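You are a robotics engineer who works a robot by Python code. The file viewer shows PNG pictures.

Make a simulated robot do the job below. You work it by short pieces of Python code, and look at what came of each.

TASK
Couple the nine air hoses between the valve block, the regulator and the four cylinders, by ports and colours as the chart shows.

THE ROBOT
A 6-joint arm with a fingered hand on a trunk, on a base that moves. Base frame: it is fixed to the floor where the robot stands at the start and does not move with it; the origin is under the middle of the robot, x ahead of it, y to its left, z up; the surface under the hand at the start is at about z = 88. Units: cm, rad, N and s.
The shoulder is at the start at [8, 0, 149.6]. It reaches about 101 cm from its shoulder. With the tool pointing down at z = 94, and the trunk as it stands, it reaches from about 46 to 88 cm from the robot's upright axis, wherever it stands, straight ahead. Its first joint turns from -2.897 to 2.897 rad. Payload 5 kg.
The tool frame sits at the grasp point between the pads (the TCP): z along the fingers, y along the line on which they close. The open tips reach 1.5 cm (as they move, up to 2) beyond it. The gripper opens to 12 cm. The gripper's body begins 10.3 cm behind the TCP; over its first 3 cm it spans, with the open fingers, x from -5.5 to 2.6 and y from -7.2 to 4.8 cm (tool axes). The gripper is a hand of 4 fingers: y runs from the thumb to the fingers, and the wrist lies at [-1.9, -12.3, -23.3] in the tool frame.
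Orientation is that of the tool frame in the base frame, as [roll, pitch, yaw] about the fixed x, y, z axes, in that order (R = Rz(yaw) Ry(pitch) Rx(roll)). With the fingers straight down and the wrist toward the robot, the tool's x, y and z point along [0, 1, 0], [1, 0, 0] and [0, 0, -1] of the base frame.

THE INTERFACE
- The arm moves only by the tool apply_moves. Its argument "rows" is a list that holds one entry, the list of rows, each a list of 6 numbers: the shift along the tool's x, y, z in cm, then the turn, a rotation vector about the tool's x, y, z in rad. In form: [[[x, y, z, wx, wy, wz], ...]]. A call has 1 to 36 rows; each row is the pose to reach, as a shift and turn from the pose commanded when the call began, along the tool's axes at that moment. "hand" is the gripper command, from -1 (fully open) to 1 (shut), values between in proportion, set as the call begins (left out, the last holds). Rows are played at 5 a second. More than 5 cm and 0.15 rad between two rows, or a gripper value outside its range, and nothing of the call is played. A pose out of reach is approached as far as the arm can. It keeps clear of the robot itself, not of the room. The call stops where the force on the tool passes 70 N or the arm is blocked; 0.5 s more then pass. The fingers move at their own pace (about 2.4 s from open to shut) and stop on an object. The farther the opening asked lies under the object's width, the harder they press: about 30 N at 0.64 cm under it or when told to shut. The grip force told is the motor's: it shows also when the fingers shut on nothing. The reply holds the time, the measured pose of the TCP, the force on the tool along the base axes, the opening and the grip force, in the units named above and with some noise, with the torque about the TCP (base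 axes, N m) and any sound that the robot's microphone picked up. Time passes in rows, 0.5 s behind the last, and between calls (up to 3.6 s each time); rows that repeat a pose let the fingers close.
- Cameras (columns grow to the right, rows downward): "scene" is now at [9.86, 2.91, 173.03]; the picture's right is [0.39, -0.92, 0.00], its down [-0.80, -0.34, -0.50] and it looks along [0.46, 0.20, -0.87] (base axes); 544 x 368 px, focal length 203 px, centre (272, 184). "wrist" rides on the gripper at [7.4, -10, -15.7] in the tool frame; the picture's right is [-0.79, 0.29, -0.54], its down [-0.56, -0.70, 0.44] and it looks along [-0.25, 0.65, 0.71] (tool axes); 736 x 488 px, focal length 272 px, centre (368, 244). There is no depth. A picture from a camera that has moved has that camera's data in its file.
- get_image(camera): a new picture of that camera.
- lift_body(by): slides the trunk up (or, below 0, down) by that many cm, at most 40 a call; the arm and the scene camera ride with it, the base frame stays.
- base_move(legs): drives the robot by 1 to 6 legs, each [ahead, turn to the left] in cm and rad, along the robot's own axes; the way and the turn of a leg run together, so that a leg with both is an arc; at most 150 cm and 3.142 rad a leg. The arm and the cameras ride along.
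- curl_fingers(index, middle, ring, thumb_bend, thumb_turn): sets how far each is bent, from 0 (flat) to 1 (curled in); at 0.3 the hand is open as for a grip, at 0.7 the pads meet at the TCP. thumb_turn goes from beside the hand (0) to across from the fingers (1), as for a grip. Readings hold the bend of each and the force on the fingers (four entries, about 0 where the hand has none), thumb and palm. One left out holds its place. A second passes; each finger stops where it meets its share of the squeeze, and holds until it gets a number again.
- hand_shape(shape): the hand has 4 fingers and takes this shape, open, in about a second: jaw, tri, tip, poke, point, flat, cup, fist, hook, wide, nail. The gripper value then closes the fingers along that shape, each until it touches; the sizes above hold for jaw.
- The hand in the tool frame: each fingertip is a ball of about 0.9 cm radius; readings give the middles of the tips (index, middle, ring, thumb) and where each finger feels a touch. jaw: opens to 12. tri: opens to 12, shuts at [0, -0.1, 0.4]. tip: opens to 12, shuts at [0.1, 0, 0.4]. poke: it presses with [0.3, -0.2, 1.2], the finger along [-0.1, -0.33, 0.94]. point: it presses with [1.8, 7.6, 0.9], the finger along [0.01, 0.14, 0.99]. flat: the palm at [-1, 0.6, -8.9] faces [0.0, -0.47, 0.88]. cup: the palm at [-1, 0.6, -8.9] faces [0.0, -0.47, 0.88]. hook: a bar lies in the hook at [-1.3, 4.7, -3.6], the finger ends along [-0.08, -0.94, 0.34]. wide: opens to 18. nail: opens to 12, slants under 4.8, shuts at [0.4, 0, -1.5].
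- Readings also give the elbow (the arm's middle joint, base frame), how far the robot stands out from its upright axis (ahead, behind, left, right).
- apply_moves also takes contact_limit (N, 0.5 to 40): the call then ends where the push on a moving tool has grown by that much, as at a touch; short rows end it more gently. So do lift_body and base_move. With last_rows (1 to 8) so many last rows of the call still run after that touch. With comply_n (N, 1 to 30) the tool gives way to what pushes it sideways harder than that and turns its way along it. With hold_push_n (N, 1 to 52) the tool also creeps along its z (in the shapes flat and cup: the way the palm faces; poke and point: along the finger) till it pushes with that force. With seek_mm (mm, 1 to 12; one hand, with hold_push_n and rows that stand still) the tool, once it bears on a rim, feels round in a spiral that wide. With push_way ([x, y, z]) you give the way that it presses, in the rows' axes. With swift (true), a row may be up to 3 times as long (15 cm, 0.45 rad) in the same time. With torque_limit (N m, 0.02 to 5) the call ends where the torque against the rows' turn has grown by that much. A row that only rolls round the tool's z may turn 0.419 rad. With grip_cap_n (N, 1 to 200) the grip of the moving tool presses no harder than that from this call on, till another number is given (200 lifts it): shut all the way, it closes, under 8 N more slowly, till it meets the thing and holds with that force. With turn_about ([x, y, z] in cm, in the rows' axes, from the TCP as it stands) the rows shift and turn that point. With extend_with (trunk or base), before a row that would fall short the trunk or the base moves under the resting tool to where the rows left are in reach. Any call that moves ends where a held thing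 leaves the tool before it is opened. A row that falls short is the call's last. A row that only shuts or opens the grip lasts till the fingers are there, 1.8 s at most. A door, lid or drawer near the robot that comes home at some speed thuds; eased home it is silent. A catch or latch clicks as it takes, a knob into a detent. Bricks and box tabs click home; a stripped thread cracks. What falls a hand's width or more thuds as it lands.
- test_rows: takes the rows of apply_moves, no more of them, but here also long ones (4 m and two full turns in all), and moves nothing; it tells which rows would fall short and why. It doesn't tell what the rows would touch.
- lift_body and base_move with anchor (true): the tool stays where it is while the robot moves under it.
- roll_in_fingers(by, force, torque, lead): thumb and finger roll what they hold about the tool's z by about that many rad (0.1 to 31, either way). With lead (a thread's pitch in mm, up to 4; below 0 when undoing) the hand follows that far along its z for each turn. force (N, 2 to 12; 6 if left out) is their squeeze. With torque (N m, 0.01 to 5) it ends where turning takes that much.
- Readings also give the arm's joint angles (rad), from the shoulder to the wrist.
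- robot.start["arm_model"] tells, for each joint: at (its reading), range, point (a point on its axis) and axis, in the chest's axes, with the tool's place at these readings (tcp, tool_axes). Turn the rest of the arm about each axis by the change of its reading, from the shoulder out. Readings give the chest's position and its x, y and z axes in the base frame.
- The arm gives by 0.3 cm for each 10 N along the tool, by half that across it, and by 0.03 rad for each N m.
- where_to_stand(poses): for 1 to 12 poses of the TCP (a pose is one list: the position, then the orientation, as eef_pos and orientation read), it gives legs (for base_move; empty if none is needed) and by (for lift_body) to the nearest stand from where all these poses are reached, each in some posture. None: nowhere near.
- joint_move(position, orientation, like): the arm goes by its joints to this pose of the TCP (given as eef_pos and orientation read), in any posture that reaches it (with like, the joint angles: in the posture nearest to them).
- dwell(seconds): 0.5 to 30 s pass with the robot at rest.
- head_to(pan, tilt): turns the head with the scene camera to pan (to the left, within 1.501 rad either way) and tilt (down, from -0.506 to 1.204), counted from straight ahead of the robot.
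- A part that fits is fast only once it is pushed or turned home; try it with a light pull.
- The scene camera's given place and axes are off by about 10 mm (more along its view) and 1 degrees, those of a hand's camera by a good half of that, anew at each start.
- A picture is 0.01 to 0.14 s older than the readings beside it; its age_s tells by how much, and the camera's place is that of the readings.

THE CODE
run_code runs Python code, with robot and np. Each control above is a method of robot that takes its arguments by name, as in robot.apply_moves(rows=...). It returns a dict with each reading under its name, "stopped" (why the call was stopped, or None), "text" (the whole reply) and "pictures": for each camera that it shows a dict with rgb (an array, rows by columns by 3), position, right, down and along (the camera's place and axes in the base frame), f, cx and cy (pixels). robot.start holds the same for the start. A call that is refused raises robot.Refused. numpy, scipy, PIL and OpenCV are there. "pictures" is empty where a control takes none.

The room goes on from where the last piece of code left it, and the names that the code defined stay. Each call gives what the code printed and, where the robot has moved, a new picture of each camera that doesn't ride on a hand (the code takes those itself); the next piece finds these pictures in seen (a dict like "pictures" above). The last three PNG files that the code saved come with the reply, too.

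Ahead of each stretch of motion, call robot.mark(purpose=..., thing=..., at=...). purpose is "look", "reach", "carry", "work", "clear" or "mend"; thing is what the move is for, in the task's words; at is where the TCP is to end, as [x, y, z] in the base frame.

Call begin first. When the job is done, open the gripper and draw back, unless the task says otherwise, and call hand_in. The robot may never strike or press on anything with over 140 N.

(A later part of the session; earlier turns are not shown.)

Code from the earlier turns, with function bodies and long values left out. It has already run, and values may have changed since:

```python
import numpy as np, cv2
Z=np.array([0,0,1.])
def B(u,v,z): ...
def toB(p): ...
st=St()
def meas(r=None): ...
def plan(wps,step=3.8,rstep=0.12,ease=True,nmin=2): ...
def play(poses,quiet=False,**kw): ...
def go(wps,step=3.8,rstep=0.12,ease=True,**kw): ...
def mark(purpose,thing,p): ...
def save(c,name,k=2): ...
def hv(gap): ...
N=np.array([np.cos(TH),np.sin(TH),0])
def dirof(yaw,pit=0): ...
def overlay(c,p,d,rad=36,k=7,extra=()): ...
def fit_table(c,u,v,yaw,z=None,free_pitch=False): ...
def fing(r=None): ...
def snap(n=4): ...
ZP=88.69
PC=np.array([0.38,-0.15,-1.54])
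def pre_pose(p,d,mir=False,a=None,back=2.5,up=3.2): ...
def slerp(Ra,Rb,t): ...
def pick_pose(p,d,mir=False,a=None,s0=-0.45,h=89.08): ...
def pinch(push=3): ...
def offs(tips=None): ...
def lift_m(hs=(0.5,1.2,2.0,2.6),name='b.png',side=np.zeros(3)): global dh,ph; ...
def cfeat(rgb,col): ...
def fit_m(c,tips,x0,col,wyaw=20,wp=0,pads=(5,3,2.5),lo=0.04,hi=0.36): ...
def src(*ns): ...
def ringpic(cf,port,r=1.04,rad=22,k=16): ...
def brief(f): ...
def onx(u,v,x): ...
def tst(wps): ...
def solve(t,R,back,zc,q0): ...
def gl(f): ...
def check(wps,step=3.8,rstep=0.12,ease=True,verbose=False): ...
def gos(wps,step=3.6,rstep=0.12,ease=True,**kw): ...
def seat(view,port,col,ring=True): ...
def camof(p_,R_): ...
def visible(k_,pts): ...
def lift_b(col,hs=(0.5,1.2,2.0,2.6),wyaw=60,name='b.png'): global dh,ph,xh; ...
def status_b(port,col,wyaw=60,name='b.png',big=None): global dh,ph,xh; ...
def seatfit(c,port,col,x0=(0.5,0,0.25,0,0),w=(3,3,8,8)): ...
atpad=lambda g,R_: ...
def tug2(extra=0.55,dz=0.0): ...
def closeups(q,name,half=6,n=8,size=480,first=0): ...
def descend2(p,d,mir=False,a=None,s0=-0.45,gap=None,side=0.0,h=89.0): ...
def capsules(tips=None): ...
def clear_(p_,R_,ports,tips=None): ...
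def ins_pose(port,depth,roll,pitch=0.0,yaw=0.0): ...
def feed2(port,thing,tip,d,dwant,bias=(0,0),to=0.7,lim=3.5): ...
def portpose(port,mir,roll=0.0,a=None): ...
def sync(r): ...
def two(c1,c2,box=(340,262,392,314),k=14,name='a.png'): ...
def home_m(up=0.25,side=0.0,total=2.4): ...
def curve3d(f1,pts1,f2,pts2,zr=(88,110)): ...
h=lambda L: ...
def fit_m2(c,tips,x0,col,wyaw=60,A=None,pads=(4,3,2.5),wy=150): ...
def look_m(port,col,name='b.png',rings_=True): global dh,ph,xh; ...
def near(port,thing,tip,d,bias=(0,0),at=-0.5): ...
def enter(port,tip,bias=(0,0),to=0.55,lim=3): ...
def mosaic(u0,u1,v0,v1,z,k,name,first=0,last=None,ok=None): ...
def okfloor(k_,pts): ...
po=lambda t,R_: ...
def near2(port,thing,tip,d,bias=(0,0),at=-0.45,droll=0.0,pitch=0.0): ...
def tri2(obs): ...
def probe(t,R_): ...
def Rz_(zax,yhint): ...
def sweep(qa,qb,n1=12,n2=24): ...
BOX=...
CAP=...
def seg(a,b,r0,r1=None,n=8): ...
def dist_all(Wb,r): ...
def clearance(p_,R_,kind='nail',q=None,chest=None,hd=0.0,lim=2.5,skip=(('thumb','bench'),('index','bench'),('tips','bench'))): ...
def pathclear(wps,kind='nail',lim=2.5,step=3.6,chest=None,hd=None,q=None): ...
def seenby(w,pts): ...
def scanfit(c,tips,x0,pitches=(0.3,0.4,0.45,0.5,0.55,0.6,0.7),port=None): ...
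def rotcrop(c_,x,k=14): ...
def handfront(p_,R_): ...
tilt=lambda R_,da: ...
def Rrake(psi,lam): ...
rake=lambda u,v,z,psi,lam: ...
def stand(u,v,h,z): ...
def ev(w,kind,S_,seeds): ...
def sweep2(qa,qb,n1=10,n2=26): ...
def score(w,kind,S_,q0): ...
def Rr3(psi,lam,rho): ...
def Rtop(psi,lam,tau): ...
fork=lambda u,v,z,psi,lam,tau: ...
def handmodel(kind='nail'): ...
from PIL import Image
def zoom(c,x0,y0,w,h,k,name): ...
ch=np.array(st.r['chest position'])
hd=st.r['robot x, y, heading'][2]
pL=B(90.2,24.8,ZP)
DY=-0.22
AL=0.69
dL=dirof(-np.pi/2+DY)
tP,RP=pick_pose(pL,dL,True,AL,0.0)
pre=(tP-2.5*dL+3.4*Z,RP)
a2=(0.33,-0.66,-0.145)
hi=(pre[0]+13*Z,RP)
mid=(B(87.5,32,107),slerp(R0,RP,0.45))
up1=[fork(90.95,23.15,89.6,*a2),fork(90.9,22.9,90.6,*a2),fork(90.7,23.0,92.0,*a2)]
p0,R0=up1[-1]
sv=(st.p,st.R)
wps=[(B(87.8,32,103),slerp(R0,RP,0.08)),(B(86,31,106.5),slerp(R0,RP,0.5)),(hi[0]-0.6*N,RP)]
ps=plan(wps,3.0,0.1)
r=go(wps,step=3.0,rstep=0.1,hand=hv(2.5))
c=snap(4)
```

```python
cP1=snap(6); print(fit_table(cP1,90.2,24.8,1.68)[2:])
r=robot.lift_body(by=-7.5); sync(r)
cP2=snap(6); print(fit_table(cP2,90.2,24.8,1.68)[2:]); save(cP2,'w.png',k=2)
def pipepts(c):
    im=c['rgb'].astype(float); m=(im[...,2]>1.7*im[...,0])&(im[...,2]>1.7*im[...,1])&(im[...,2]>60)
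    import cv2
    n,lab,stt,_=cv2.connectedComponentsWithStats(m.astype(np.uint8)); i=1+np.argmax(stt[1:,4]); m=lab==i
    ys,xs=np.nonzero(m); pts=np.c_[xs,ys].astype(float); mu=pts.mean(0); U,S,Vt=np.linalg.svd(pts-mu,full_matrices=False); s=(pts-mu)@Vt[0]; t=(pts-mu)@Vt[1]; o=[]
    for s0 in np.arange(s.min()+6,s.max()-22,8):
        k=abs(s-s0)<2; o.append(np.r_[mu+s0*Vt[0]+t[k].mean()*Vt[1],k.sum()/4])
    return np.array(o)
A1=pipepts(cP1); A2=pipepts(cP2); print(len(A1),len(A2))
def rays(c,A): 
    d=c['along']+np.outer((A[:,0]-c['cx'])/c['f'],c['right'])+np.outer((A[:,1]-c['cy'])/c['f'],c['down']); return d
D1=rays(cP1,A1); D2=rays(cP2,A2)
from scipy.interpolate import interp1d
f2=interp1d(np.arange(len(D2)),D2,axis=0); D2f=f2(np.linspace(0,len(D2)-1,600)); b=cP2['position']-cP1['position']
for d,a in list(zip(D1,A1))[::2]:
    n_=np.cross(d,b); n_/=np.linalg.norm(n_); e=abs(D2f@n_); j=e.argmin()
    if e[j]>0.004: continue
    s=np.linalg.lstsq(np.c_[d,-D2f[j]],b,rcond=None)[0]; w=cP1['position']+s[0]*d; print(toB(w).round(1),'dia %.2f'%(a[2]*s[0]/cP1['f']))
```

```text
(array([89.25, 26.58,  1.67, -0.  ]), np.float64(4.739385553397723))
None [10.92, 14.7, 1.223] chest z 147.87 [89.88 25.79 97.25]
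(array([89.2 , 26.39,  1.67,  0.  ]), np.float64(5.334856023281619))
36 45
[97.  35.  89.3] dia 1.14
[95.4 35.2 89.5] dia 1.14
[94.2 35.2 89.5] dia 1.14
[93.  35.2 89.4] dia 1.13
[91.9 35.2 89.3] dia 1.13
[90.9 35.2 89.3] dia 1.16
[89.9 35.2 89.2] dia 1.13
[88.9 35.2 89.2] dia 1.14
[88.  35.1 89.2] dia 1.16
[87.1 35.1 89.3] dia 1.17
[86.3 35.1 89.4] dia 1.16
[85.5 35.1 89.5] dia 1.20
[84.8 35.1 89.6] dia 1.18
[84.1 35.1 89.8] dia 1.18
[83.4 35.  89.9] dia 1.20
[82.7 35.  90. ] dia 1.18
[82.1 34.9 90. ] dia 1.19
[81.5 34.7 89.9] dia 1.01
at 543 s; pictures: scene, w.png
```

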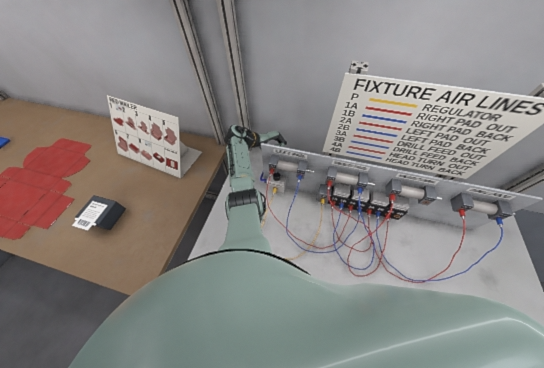

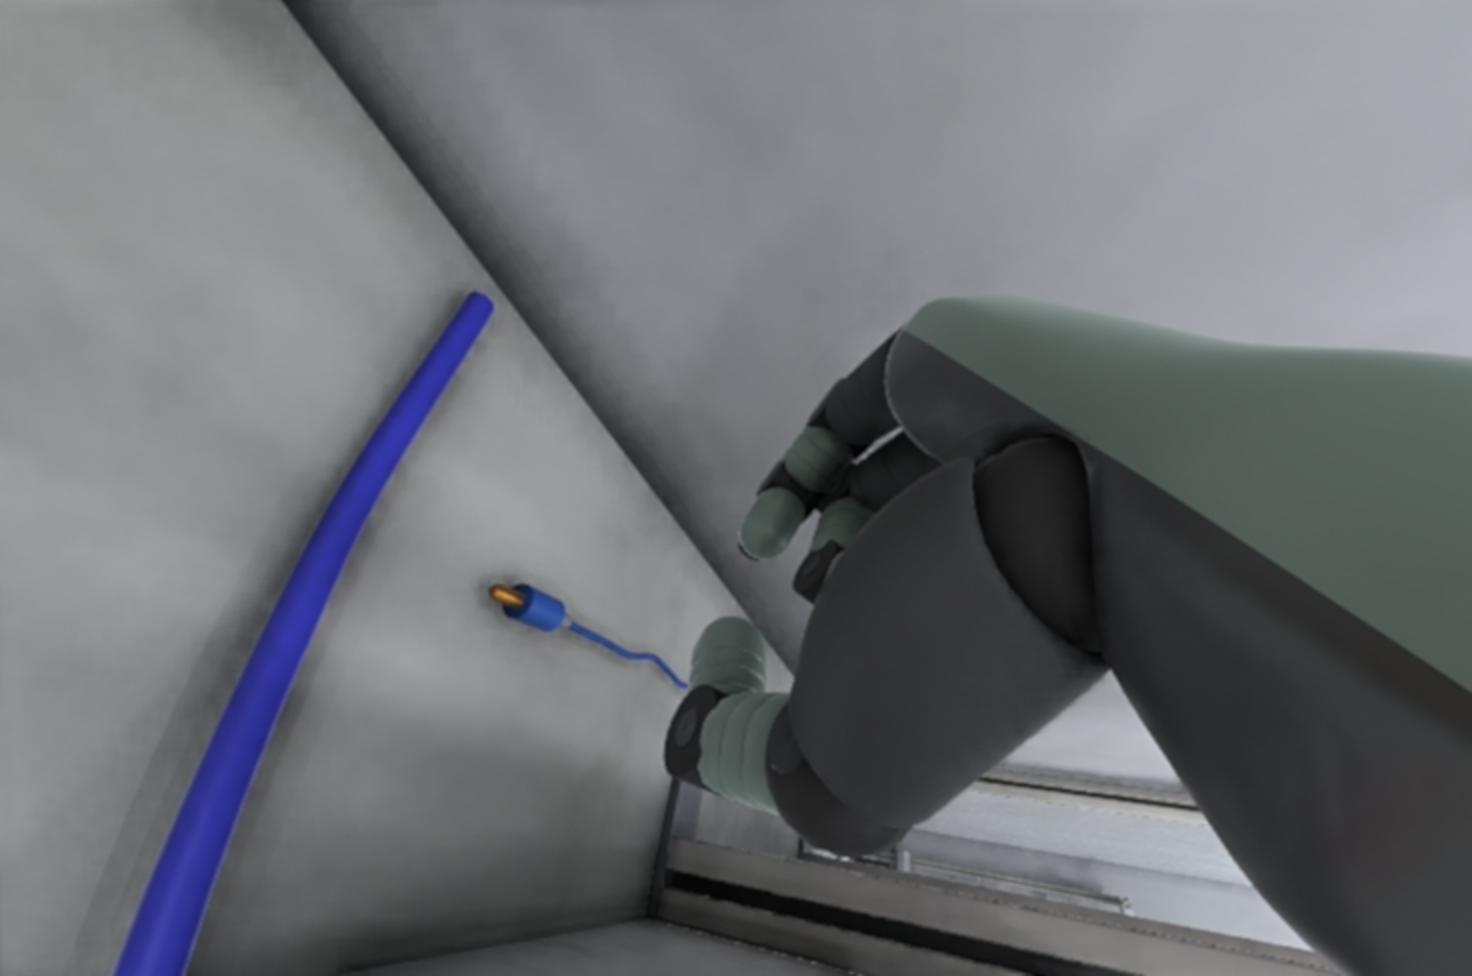

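```python
kf=camof(B(89.99,31.88,95.2),fork(90.95,23.6,89.38,*a2)[1])
def onzz(k,x,y,z):
    d=k['along']+(x-k['cx'])/k['f']*k['right']+(y-k['cy'])/k['f']*k['down']; return toB(k['position']+d*(z-k['position'][2])/d[2])
print('fork view: pipe end',onzz(kf,292.5,221.5,89.3),'plug',onzz(kf,417,242,88.69),'foot corner',onzz(kf,595,136,89),onzz(kf,565,157,89))
print('wall',onzz(kf,300,186,88.03),onzz(kf,500,52,88.03))
print('now1: pipe end',onzz(cP1,167,163,89.3),'plug',onzz(cP1,198,299,88.69),'foot',onzz(cP1,306,366,89),onzz(cP1,292,363,89),'panel',onzz(cP1,5,458,88.03),onzz(cP1,265,443,88.03),'wall',onzz(cP1,100,72,88.03),onzz(cP1,300,270,88.03))
print('now2: pipe end',onzz(cP2,241,150,89.3),'plug',onzz(cP2,268,303,88.69))
import copy
im=Image.fromarray(np.clip(cP2['rgb'],0,255).astype(np.uint8)).resize((1472,976)); 
s=robot.get_image(camera='scene')['pictures']['scene']; Image.fromarray(s['rgb']).crop((200,100,340,240)).resize((980,980),Image.BICUBIC).save('s.png')
```

```text
fork view: pipe end [97.93 32.97 89.3 ] plug [90.04 24.96 88.69] foot corner [87.94  3.81 89.  ] [88.08  7.86 89.  ]
wall [100.31  30.66  88.03] [100.23   6.92  88.03]
now1: pipe end [97.22 35.1  89.3 ] plug [89.3  26.68 88.69] foot [87.46  6.29 89.  ] [87.17  9.99 89.  ] panel [78.27 32.15 88.03] [78.35  9.51 88.03] wall [99.94 40.97 88.03] [99.39 13.05 88.03]
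now2: pipe end [97.21 34.97 89.3 ] plug [89.31 26.4  88.69]
at 543 s; pictures: s.png
```

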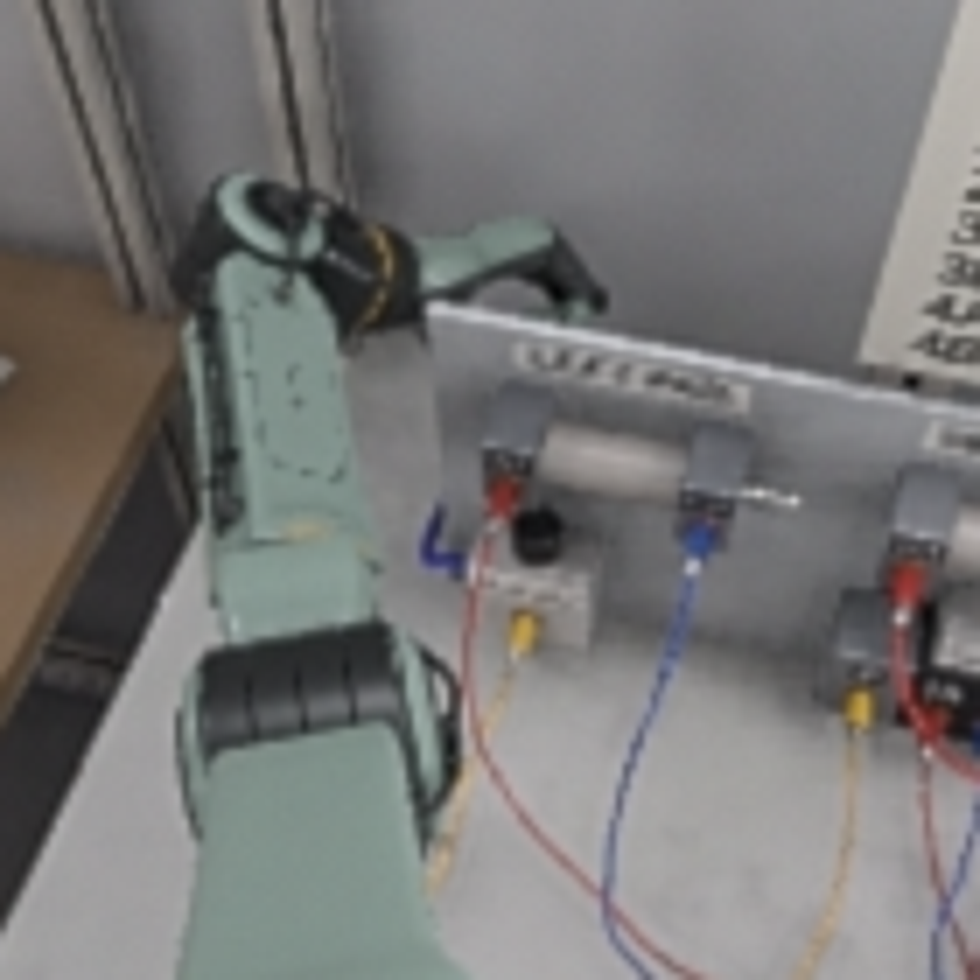

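```python
BOX0=copy.deepcopy(BOX); CAP0=copy.deepcopy(CAP)
sh=np.array([-0.9,1.3,0])
for k_ in BOX: 
    if k_ not in ('bench',): BOX[k_]=tuple((a+s_,b+s_) for (a,b),s_ in zip(BOX0[k_],sh))
BOX['wall']=((99.0,110),(-80,50),(88,220))
for k_ in CAP: CAP[k_]=(tuple(np.array(CAP0[k_][0])+sh),tuple(np.array(CAP0[k_][1])+sh),CAP0[k_][2])
CAP['pipe3']=((75.4,33.8,91.8),(84,35.1,89.8),0.6); CAP['pipe4']=((84,35.1,89.6),(97.2,35.1,89.4),0.6)
pL=B(89.22,26.35,ZP)
for zt in (138,141,144):
  S_=(np.array([ch[0],ch[1],zt]),hd); best=[]
  for dy in (-0.3,-0.25,-0.2,-0.15,-0.1,-0.05,0.0,0.05):
    bb=[]
    for a in (0.55,0.62,0.68,0.75,0.82,0.9):
        w=pick_pose(pL,dirof(-np.pi/2+dy),True,a,0.0)
        sc_,q,cl=score(w,'nail',S_,[0.33,0.67,0,0.97,-0.9,-1.39,0.54])
        bb.append((round(sc_,1),zt,dy,a,cl[:4]))
    print(max(bb,key=lambda x:x[0]))
```

```text
(2.8, 138, -0.3, 0.68, [(2.4, 'fore', 'LPohose'), (2.8, 'fore', 'panel'), (2.9, 'body', 'pipe3'), (3.0, 'body', 'pipe4')])
(2.6, 138, -0.25, 0.75, [(2.6, 'body', 'pipe3'), (2.7, 'body', 'pipe4'), (2.8, 'fore', 'LPohose'), (2.8, 'thumb', 'pipe3')])
(2.6, 138, -0.2, 0.75, [(2.4, 'fore', 'LPohose'), (2.6, 'fore', 'LPohose2'), (2.6, 'neck', 'panel'), (2.7, 'body', 'pipe3')])
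(2.4, 138, -0.15, 0.82, [(2.4, 'body', 'pipe3'), (2.5, 'body', 'pipe4'), (2.7, 'fore', 'LPohose'), (2.7, 'neck', 'panel')])
(2.1, 138, -0.1, 0.82, [(2.1, 'neck', 'panel'), (2.3, 'fore', 'LPohose'), (2.3, 'fore', 'LPohose2'), (2.4, 'body', 'pipe3')])
(1.9, 138, -0.05, 0.9, [(1.9, 'body', 'pipe3'), (2.2, 'body', 'pipe4'), (2.2, 'cam', 'bench'), (2.2, 'neck', 'panel')])
(1.6, 138, 0.0, 0.9, [(1.6, 'neck', 'panel'), (2.0, 'body', 'pipe3'), (2.2, 'cam', 'bench'), (2.3, 'body', 'pipe4')])
(1.0, 138, 0.05, 0.9, [(1.0, 'neck', 'panel'), (2.0, 'body', 'pipe3'), (2.1, 'fore', 'LPohose'), (2.1, 'fore', 'LPohose2')])
(2.8, 141, -0.3, 0.68, [(2.8, 'fore', 'panel'), (2.9, 'body', 'pipe3'), (3.0, 'body', 'pipe4'), (3.0, 'neck', 'panel')])
(2.6, 141, -0.25, 0.75, [(2.6, 'body', 'pipe3'), (2.7, 'body', 'pipe4'), (2.8, 'thumb', 'pipe3'), (3.0, 'body', 'bench')])
(2.6, 141, -0.2, 0.75, [(2.6, 'neck', 'panel'), (2.7, 'body', 'pipe3'), (2.9, 'body', 'pipe4'), (3.0, 'body', 'bench')])
(2.4, 141, -0.15, 0.82, [(2.4, 'body', 'pipe3'), (2.5, 'body', 'pipe4'), (2.7, 'neck', 'panel'), (2.8, 'body', 'bench')])
(2.1, 141, -0.1, 0.82, [(2.1, 'neck', 'panel'), (2.4, 'body', 'pipe3'), (2.7, 'body', 'pipe4'), (2.8, 'body', 'bench')])
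(1.9, 141, -0.05, 0.9, [(1.9, 'body', 'pipe3'), (2.2, 'body', 'pipe4'), (2.2, 'cam', 'bench'), (2.2, 'neck', 'panel')])
(1.6, 141, 0.0, 0.9, [(1.6, 'neck', 'panel'), (2.0, 'body', 'pipe3'), (2.2, 'cam', 'bench'), (2.3, 'body', 'pipe4')])
(1.0, 141, 0.05, 0.9, [(1.0, 'neck', 'panel'), (2.0, 'body', 'pipe3'), (2.2, 'cam', 'bench'), (2.3, 'body', 'pipe4')])
(2.8, 144, -0.3, 0.68, [(2.8, 'fore', 'panel'), (2.9, 'body', 'pipe3'), (3.0, 'body', 'pipe4'), (3.0, 'neck', 'panel')])
(2.4, 144, -0.25, 0.68, [(2.4, 'neck', 'panel'), (2.7, 'fore', 'panel'), (3.0, 'body', 'pipe3'), (3.2, 'body', 'bench')])
(2.6, 144, -0.2, 0.75, [(2.6, 'neck', 'panel'), (2.7, 'body', 'pipe3'), (2.9, 'body', 'pipe4'), (3.0, 'body', 'bench')])
(2.4, 144, -0.15, 0.82, [(2.4, 'body', 'pipe3'), (2.5, 'body', 'pipe4'), (2.7, 'neck', 'panel'), (2.8, 'body', 'bench')])
(2.1, 144, -0.1, 0.82, [(2.1, 'neck', 'panel'), (2.4, 'body', 'pipe3'), (2.7, 'body', 'pipe4'), (2.8, 'body', 'bench')])
(1.9, 144, -0.05, 0.9, [(1.9, 'body', 'pipe3'), (2.2, 'body', 'pipe4'), (2.2, 'cam', 'bench'), (2.2, 'neck', 'panel')])
(1.6, 144, 0.0, 0.9, [(1.6, 'neck', 'panel'), (2.0, 'body', 'pipe3'), (2.2, 'cam', 'bench'), (2.3, 'body', 'pipe4')])
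(1.0, 144, 0.05, 0.9, [(1.0, 'neck', 'panel'), (2.0, 'body', 'pipe3'), (2.2, 'cam', 'bench'), (2.3, 'body', 'pipe4')])
at 543 s; pictures: none, as the robot has not moved
```

```python
DY=-0.15; AL=0.78; dL=dirof(-np.pi/2+DY)
tP,RP=pick_pose(pL,dL,True,AL,0.0)
mark('reach','blue hose behind the panel',tP)
r=robot.lift_body(by=-4.8); sync(r)
pre=(tP-0.8*dL+2.4*Z,RP)
pathclear([pre],'nail',lim=4)
r=gos([pre],step=1.2,rstep=0.05)
c=snap(6); o=fit_table(c,89.2,26.3,1.67); print(o[2:]); save(c,'w.png',k=2); overlay(c,o[0],o[1],rad=50,k=9).save('a.png')
s=robot.get_image(camera='scene')['pictures']['scene']; Image.fromarray(s['rgb']).crop((200,100,340,240)).resize((980,980),Image.BICUBIC).save('s.png')
```

```text
None [10.92, 14.7, 1.223] chest z 143.23 [90.   25.72 92.4 ]
[(2.9, ('neck', 'panel'), 2), (3.0, ('index', 'wall'), 0), (3.3, ('fore', 'panel'), 0), (3.5, ('body', 'wall'), 0), (3.9, ('body', 'pipe3'), 2), (4.0, ('others', 'wall'), 0)] 3
rows 5 qmin [ 0.23  0.71  0.75 -1.04 -1.37  0.59] qmax [ 0.25  0.72  0.81 -0.98 -1.33  0.6 ] err 0.0 elbow zmin 115 umax 49
t 545.8 B [89.3  25.73 90.71] err [-0.06 -0.04  0.04] rot 0.006 F [ 0.54  0.16 -0.7 ] gap 2.49 ff 0.0 stop None {}
(array([89.16, 26.29,  1.69,  0.  ]), np.float64(4.558702509833711))
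at 546 s; pictures: scene, w.png, a.png, s.png
```

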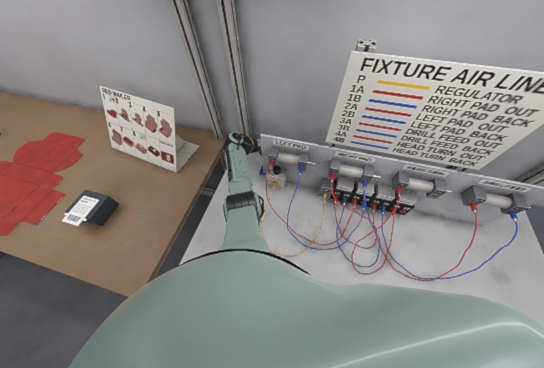

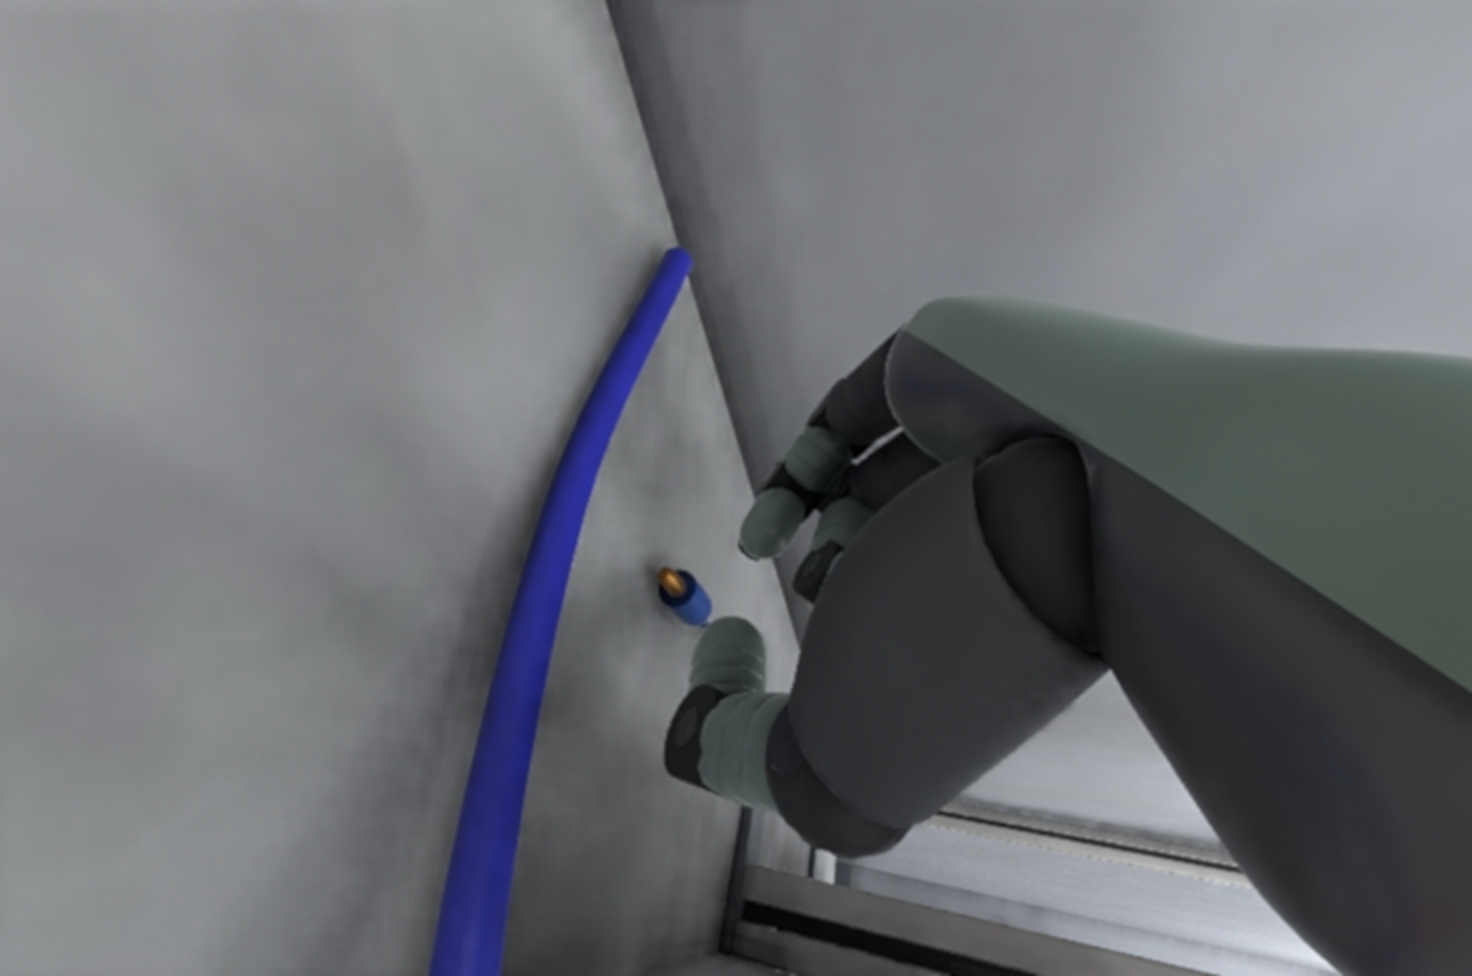

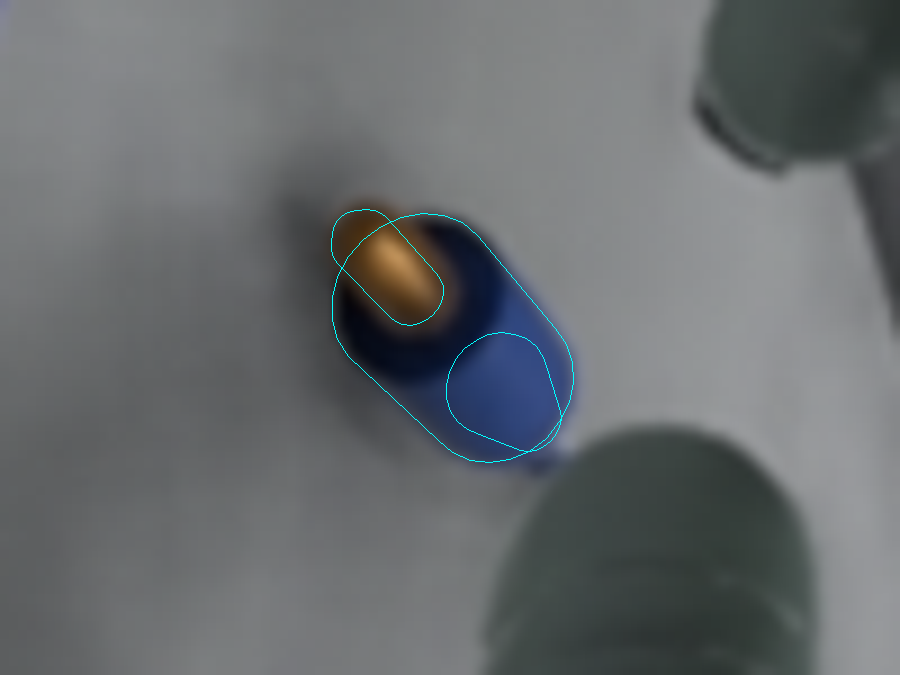

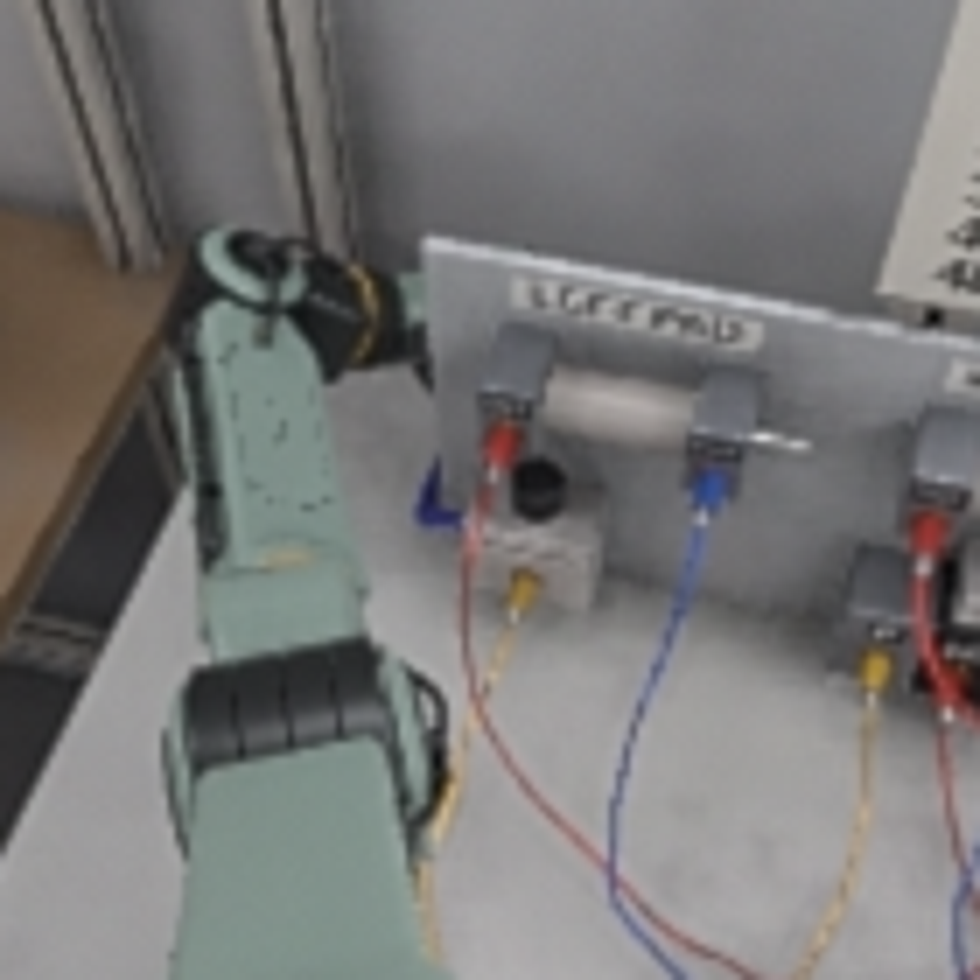

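```python
cP3=c; rays_=[]
for k_ in (cP1,cP2,cP3):
    o=fit_table(k_,89.2,26.3,1.68); d_=o[0]-k_['position']; rays_.append((k_['position'],d_/np.linalg.norm(d_)))
A=sum(np.eye(3)-np.outer(d_,d_) for _,d_ in rays_); b=sum((np.eye(3)-np.outer(d_,d_))@p_ for p_,d_ in rays_); pt=np.linalg.solve(A,b); print(toB(pt))
pL=pt.copy(); 
r=descend2(pL,dL,True,AL,s0=0.05,h=pt[2]+0.45)
c=snap(6); zoom(c,320,230,120,110,8,'a.png')
```

```text
[89.14 26.58 88.8 ]
t 546.9 B [89.2  25.3  88.41] err [ 0.05  0.14 -0.03] rot 0.006 F [-0.77 -0.15 -0.8 ] gap 2.49 ff 0.0 stop None {}
['bend: [0.71, 0.93, 0.95, 0.48, 1.0]', 'finger forces: [0.0, 0.0, 0.0, 0.1, 0.0, 0.1]', 'fingertips: [[0.41, 2.23, -1.3], [-1.1, -0.41, -5.58], [-3.24, -0.79, -6.51], [0.27, -2.27, -1.64]]']
pinch vs plug: along -0.10 left 0.03 z 89.21
at 547 s; pictures: scene, a.png
```

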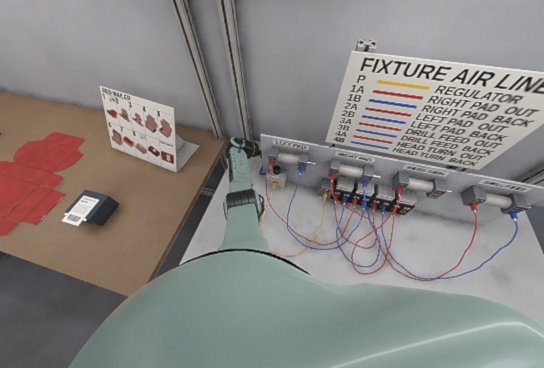

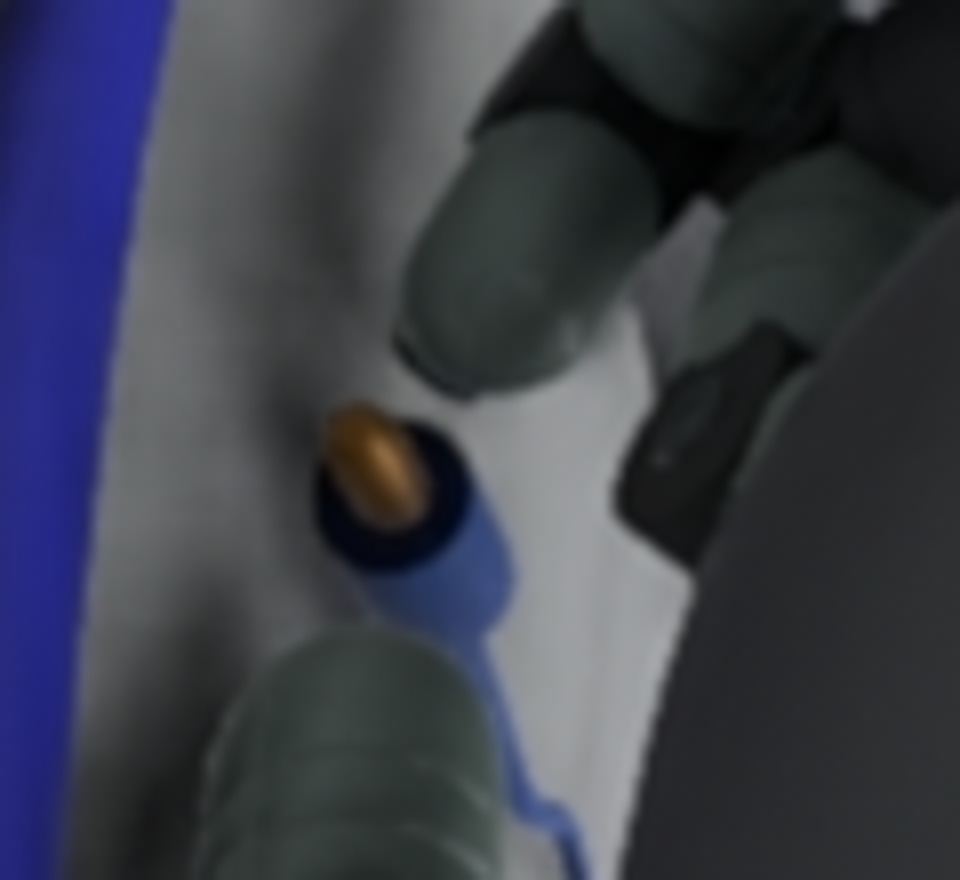

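```python
r=pinch(3)
c=snap(6); zoom(c,320,230,120,110,8,'a.png'); print(r['finger_gap'],r['finger_force'])
```

```text
t 549.8 B [89.1  25.37 88.31] err [0. 0. 0.] rot 0.000 F [ 0.22 -0.01  2.8 ] gap 0.05 ff 5.0 stop None {}
['bend: [0.76, 0.99, 1.0, 0.48, 1.0]', 'finger forces: [5.8, 0.1, 0.1, 0.0, 4.6, 0.0]', 'fingertips: [[0.64, 0.66, -1.53], [-1.14, -0.42, -6.58], [-3.3, -0.58, -7.45], [0.28, -1.27, -1.66]]', 'touch: [[0.56, 0.03, -0.78], -, -, [0.26, -0.64, -1.09]]']
tips z [89.0, 89.18]
0.05 5.0
at 550 s; pictures: scene, a.png
```

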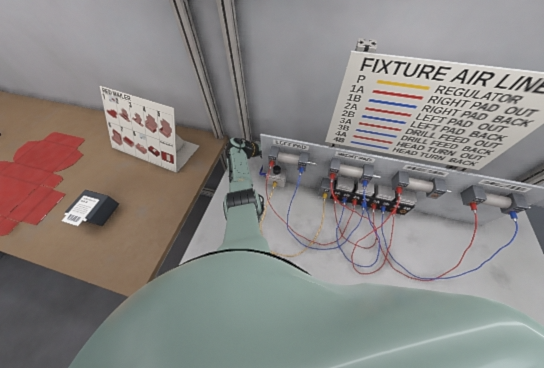

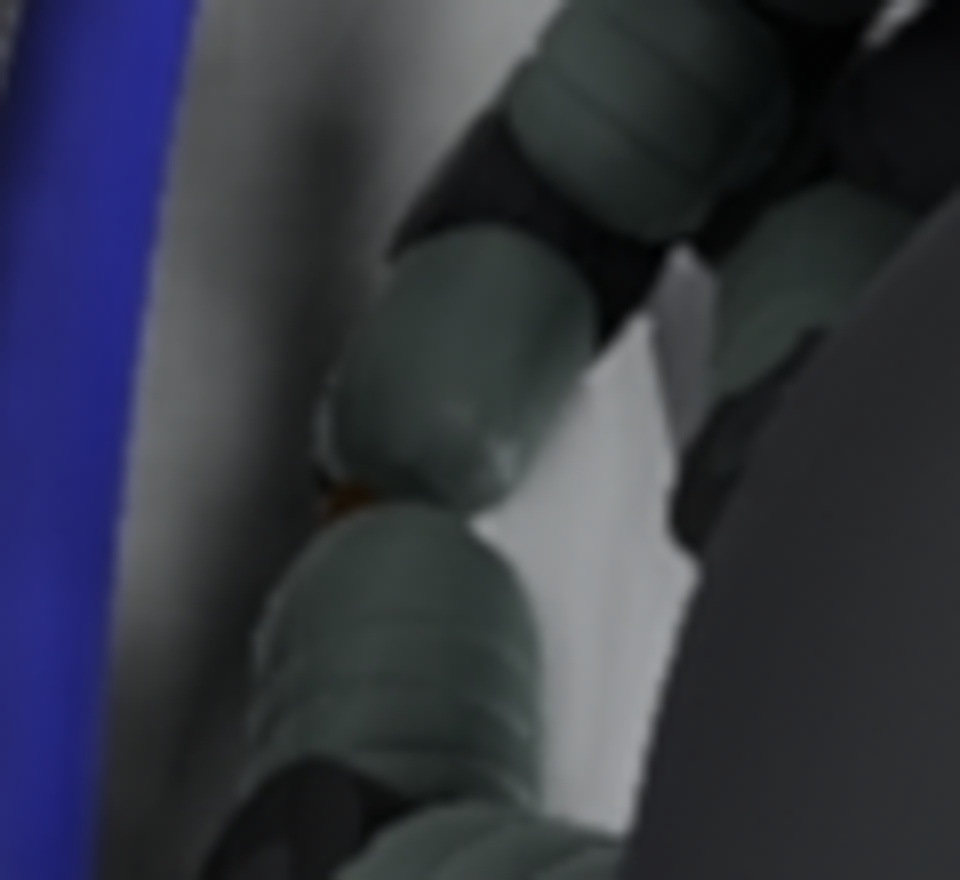

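```python
S_=(st.r['chest position'],st.r['robot x, y, heading'][2]); q0=np.array(st.r['joint angles']); pm,Rm=meas()
for s_ in (-2,-1,0,1,1.5,2,2.5):
    q,t_,cl=ev((pm-s_*dL,Rm),'nail',S_,[q0]); print(s_,cl)
for t in ([0.56,0.03,-0.78],[0.26,-0.64,-1.09],[0.64,0.66,-1.53],[0.28,-1.27,-1.66]): print(toB(pm+Rm@np.array(t)))
# earlier picks for comparison
import re
n=0
for t in st.log:
    if 'touch' in t:
        L=t.split('\n'); g=[s for s in L if s.startswith(('finger_gap','finger_force:','fingertips','touch','t:'))]
        ff=float([s for s in L if s.startswith('finger_force:')][0].split(':')[1])
        if 4.5<ff<5.5 and n<30: print(g[0],g[1],g[3][12:32],g[3][-24:],g[4]); n+=1
```

```text
-2 [(0.9, 'neck', 'panel'), (2.6, 'fore', 'panel'), (2.7, 'others', 'bench'), (2.7, 'wrist', 'panel'), (2.9, 'body', 'bench')]
-1 [(1.7, 'neck', 'panel'), (2.7, 'others', 'bench'), (2.9, 'body', 'bench'), (2.9, 'body', 'pipe3')]
0 [(2.4, 'body', 'pipe3'), (2.5, 'neck', 'panel'), (2.6, 'body', 'pipe4'), (2.7, 'others', 'bench'), (2.7, 'thumb', 'pipe3')]
1 [(1.8, 'body', 'pipe3'), (1.9, 'thumb', 'pipe3'), (2.0, 'body', 'pipe4'), (2.2, 'thumb', 'pipe4'), (2.7, 'others', 'bench')]
1.5 [(1.5, 'body', 'pipe3'), (1.6, 'thumb', 'pipe3'), (1.7, 'body', 'pipe4'), (1.8, 'thumb', 'pipe4'), (2.7, 'others', 'bench')]
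2 [(1.2, 'body', 'pipe3'), (1.3, 'thumb', 'pipe3'), (1.4, 'body', 'pipe4'), (1.5, 'thumb', 'pipe4'), (2.7, 'others', 'bench')]
2.5 [(0.9, 'body', 'pipe3'), (1.0, 'thumb', 'pipe3'), (1.1, 'body', 'pipe4'), (1.2, 'thumb', 'pipe4'), (2.5, 'index', 'pipe4')]
[89.25 26.3  88.47]
[88.56 26.41 88.84]
[89.92 26.8  89.  ]
[87.96 26.92 89.18]
t: 17.8 finger_gap: 0.66 [[0.27, 0.99, 0.39], 9], [0.14, -1.21, 0.34]] touch: [[0.08, 0.59, 0.61], -, -, [-0.16, -0.79, 0.93]]
t: 27.2 finger_gap: 0.79 [[0.52, 1.08, -1.46] 8], [0.32, -1.6, -1.67]] touch: [[0.38, 0.5, -1.32], -, -, [0.05, -1.06, -1.18]]
t: 50.4 finger_gap: 0.65 [[0.49, 1.05, -1.38] ], [0.29, -1.74, -1.75]] touch: [[0.41, 0.38, -1.33], -, -, [0.21, -0.93, -1.44]]
t: 70.9 finger_gap: 0.76 [[0.46, 1.11, -1.48] 6], [0.23, -1.67, -1.7]] touch: [[0.35, 0.42, -1.3], -, -, [0.13, -1.09, -1.23]]
t: 92.8 finger_gap: 0.94 [[0.52, 1.09, -1.43] ], [0.29, -1.69, -1.68]] touch: [[0.74, 0.61, -0.84], -, -, [0.45, -0.86, -1.47]]
t: 110.0 finger_gap: 1.04 [[0.49, 1.13, -1.52] 9], [0.32, -1.7, -1.81]] touch: [[0.71, 0.59, -0.8], -, -, [0.68, -0.89, -1.54]]
t: 142.4 finger_gap: 0.8 [[0.6, 1.12, -1.5],  ], [0.29, -1.69, -1.73]] touch: [[0.64, 0.35, -0.94], -, -, [0.43, -1.02, -1.21]]
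t: 203.9 finger_gap: 0.74 [[0.52, 1.15, -1.42] 3], [0.23, -1.72, -1.8]] touch: [[0.54, 0.43, -0.96], -, -, [0.35, -0.98, -1.18]]
t: 228.0 finger_gap: 0.79 [[0.54, 1.09, -1.48] ], [0.41, -1.66, -1.68]] touch: [[0.44, 0.52, -1.29], -, -, [0.2, -1.02, -1.29]]
t: 260.7 finger_gap: 0.83 [[0.43, 1.22, -1.57] 5], [0.3, -1.62, -1.63]] touch: [[0.54, 0.46, -0.98], -, -, [0.2, -0.92, -1.19]]
t: 282.4 finger_gap: 0.79 [[0.5, 1.1, -1.47],  ], [0.23, -1.68, -1.76]] touch: [[0.34, 0.34, -1.01], -, -, [0.38, -0.95, -1.06]]
t: 315.1 finger_gap: 0.8 [[0.62, 1.1, -1.5],  5], [0.31, -1.68, -1.7]] touch: [[0.35, 0.41, -1.29], -, -, [0.08, -1.02, -1.39]]
t: 360.6 finger_gap: 0.86 [[0.63, 1.08, -1.5], ], [0.33, -1.69, -1.68]] touch: [[0.51, 0.37, -1.31], -, -, [0.13, -1.07, -1.23]]
t: 380.9 finger_gap: 0.73 [[0.54, 1.14, -1.37] ], [0.36, -1.64, -1.67]] touch: [[0.41, 0.52, -1.3], -, -, [0.23, -0.94, -1.41]]
t: 401.0 finger_gap: 0.72 [[0.44, 1.15, -1.36] ], [0.33, -1.57, -1.71]] touch: [[0.43, 0.45, -1.28], -, -, [0.11, -1.0, -1.25]]
t: 428.2 finger_gap: 0.85 [[0.51, 1.17, -1.43] 5], [0.31, -1.54, -1.6]] touch: [[0.65, 0.49, -1.23], -, -, [0.36, -0.84, -1.31]]
t: 433.8 finger_gap: 1.0 [[0.58, 1.04, -1.5], ], [0.34, -1.73, -1.69]] touch: [[0.41, 0.42, -1.41], -, -, [-0.03, -1.42, -1.15]]
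t: 485.7 finger_gap: 0.88 [[0.47, 1.07, -1.47] ], [0.31, -1.65, -1.73]] touch: [[0.34, 0.6, -1.32], -, -, [-0.01, -1.23, -1.27]]
t: 549.8 finger_gap: 0.05 [[0.64, 0.66, -1.53] ], [0.28, -1.27, -1.66]] touch: [[0.56, 0.03, -0.78], -, -, [0.26, -0.64, -1.09]]
at 550 s; pictures: none, as the robot has not moved
```

```python
st.p,st.R=meas(); p_,R_=st.p,st.R
mark('mend','blue hose behind the panel',p_-1.5*dL)
r=play([(p_+0.12*Z-s_*dL,R_) for s_ in (0.2,0.6,1.1,1.5)]); fing()
r=play([(st.p+0.1*Z,st.R)]*2,hand=hv(2.5)); fing()
c=snap(8); cP4=c; o=fit_table(c,89.2,26.3,1.5); print(o[2:]); overlay(c,o[0],o[1],rad=50,k=9).save('b.png'); zoom(c,320,230,120,110,8,'a.png')
pm,Rm=meas(); print('pinch',toB(pm+Rm@PC))
```

```text
t 551.1 B [89.34 26.71 88.42] err [ 0.02 -0.14 -0.01] rot 0.004 F [-0.2  -1.83  3.  ] gap 0.0 ff 5.1 stop None {}
['bend: [0.76, 0.99, 1.0, 0.48, 1.0]', 'finger forces: [6.6, 0.1, 0.1, 0.1, 4.1, 0.1]', 'fingertips: [[0.59, 0.56, -1.58], [-1.08, -0.45, -6.66], [-3.34, -0.59, -7.6], [0.08, -1.29, -1.7]]', 'touch: [[0.66, 0.04, -0.86], -, -, [0.35, -0.49, -0.94]]']
t 553.2 B [89.4  26.84 88.4 ] err [ 0.08 -0.01 -0.13] rot 0.001 F [ 1.07 -0.13  0.8 ] gap 2.64 ff 0.1 stop None {}
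['bend: [0.72, 0.93, 0.95, 0.48, 1.0]', 'finger forces: [0.1, 0.0, 0.0, 0.1, 0.0, 0.1]', 'fingertips: [[0.42, 2.2, -1.54], [-1.1, -0.44, -5.6], [-3.32, -0.83, -6.58], [0.3, -2.31, -1.72]]']
(array([88.35, 27.56,  1.49,  0.  ]), np.float64(2.302426467911212))
pinch [89.38 28.22 89.21]
at 553 s; pictures: scene, b.png, a.png
```

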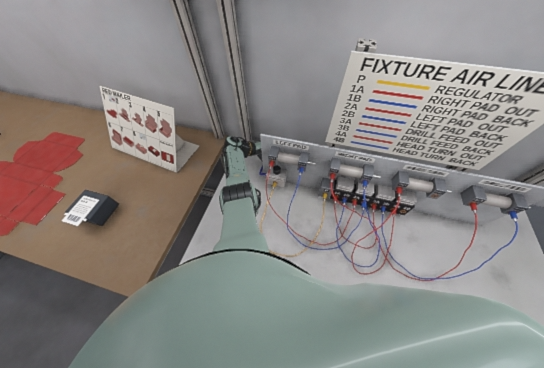

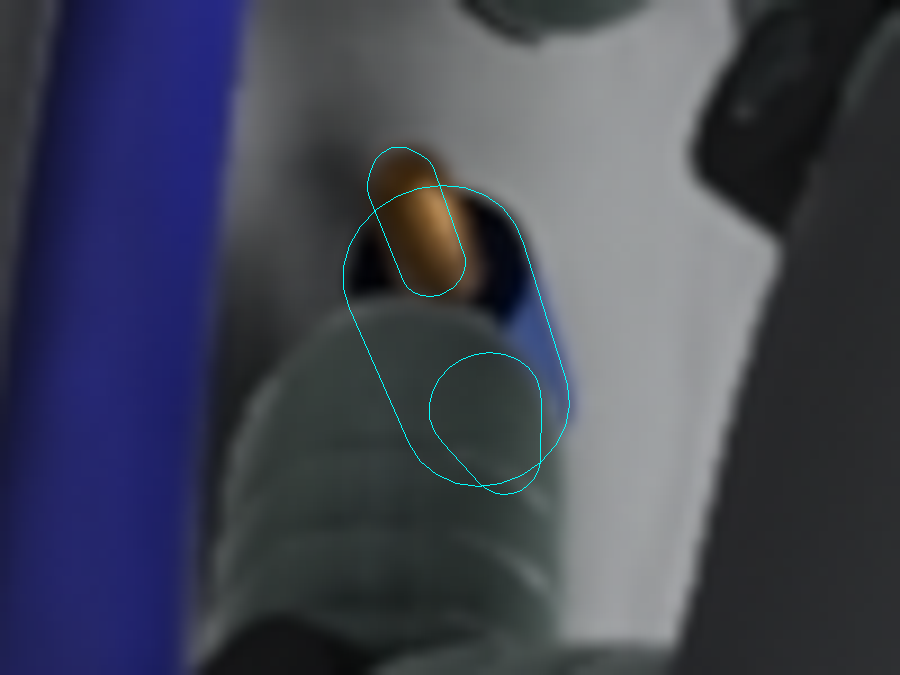

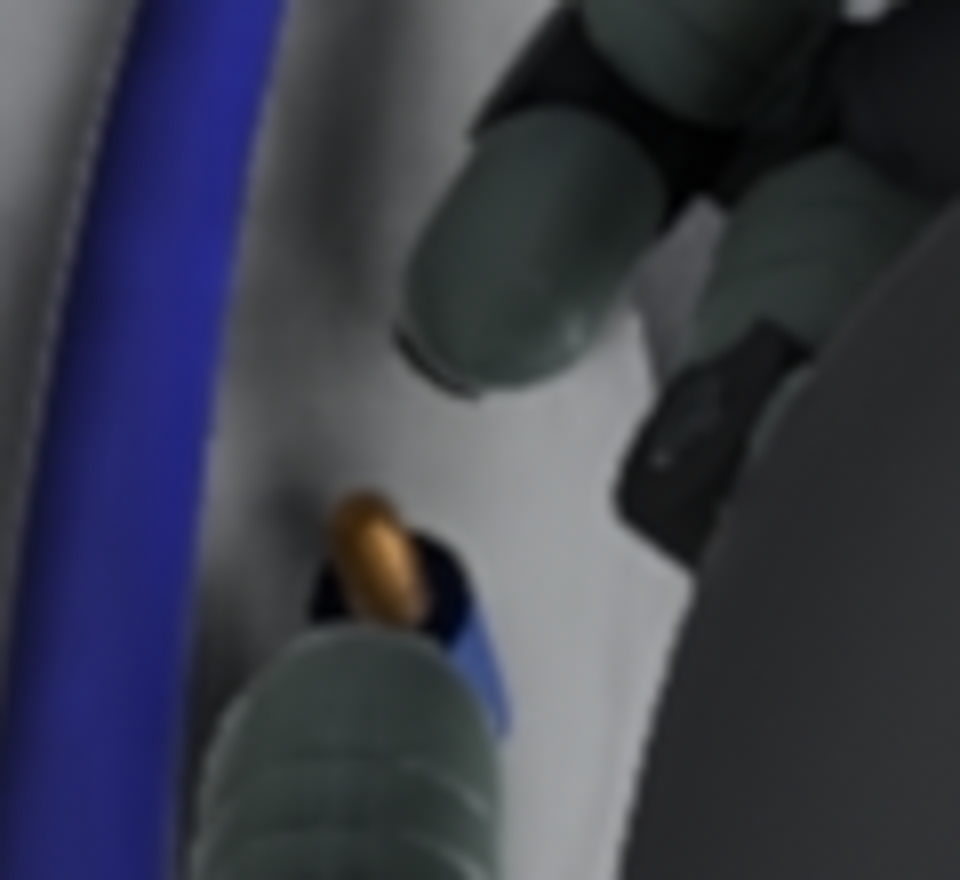

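```python
st.p,st.R=meas(); p_,R_=st.p,st.R; yv=np.cross(Z,dL); print(toB(yv),R_[:,1]@yv)
ps=[(p_+h_*Z+s_*dL-l_*yv,R_) for s_,l_,h_ in ((0.2,0.25,0.2),(0.8,0.32,0.3),(1.5,0.32,0.25),(2.1,0.3,0.1))]
mark('mend','blue hose behind the panel',ps[-1][0])
r=play(ps,contact_limit=3); fing()
c=snap(8); o=fit_table(c,88.4,27.5,1.5); print(o[2:]); zoom(c,320,230,120,110,8,'a.png')
pm,Rm=meas(); print('pinch',toB(pm+Rm@PC))
```

```text
[ 0.99 -0.15 -0.  ] 0.9963835022833086
t 554.6 B [88.83 24.74 88.36] err [ 0.03 -0.07 -0.14] rot 0.002 F [-0.24  0.81 -0.5 ] gap 2.63 ff 0.0 stop None {}
['bend: [0.72, 0.93, 0.95, 0.48, 1.0]', 'finger forces: [0.0, 0.1, 0.0, 0.0, 0.0, 0.1]', 'fingertips: [[0.42, 2.2, -1.54], [-1.1, -0.44, -5.6], [-3.32, -0.83, -6.58], [0.3, -2.31, -1.72]]']
(array([88.42, 27.4 ,  1.41, -0.  ]), np.float64(6.521438771981581))
pinch [88.81 26.12 89.17]
at 555 s; pictures: scene, a.png
```

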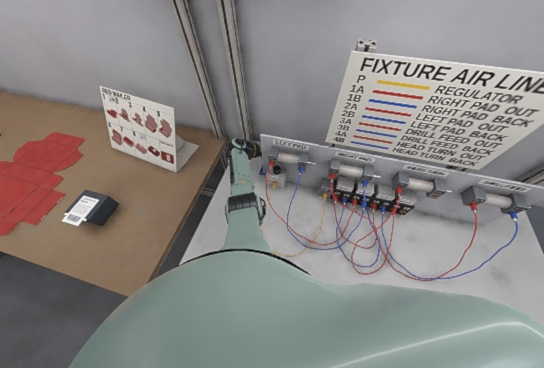

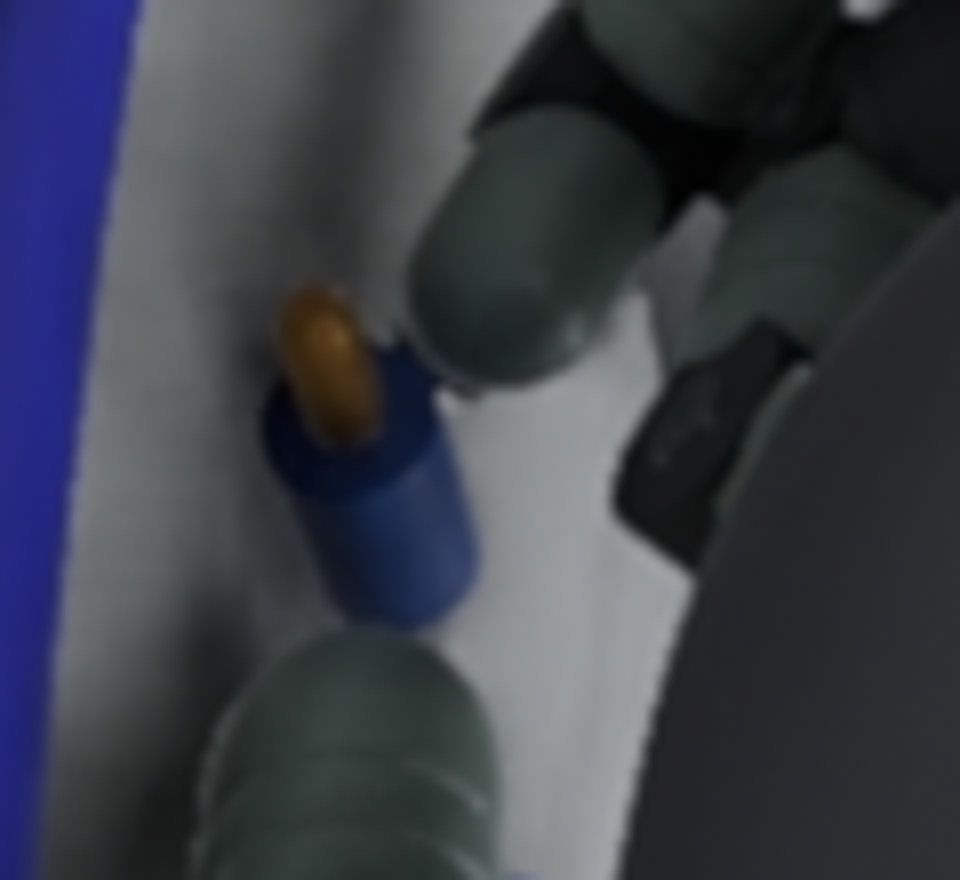

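```python
r=pinch(3)
c=snap(6); zoom(c,320,230,120,110,8,'a.png'); print(r['finger_gap'],r['finger_force'])
```

```text
t 557.0 B [88.79 24.76 88.33] err [0. 0. 0.] rot 0.000 F [-0.52 -0.74  3.9 ] gap 0.79 ff 5.2 stop None {}
['bend: [0.74, 1.0, 1.0, 0.48, 1.0]', 'finger forces: [4.2, 0.0, 0.1, 0.0, 4.5, 0.1]', 'fingertips: [[0.56, 1.14, -1.51], [-1.04, -0.39, -6.69], [-3.27, -0.62, -7.57], [0.35, -1.61, -1.63]]', 'touch: [[0.32, 0.34, -0.99], -, -, [0.52, -0.95, -1.45]]']
tips z [89.1, 89.1]
0.79 5.2
at 557 s; pictures: scene, a.png
```

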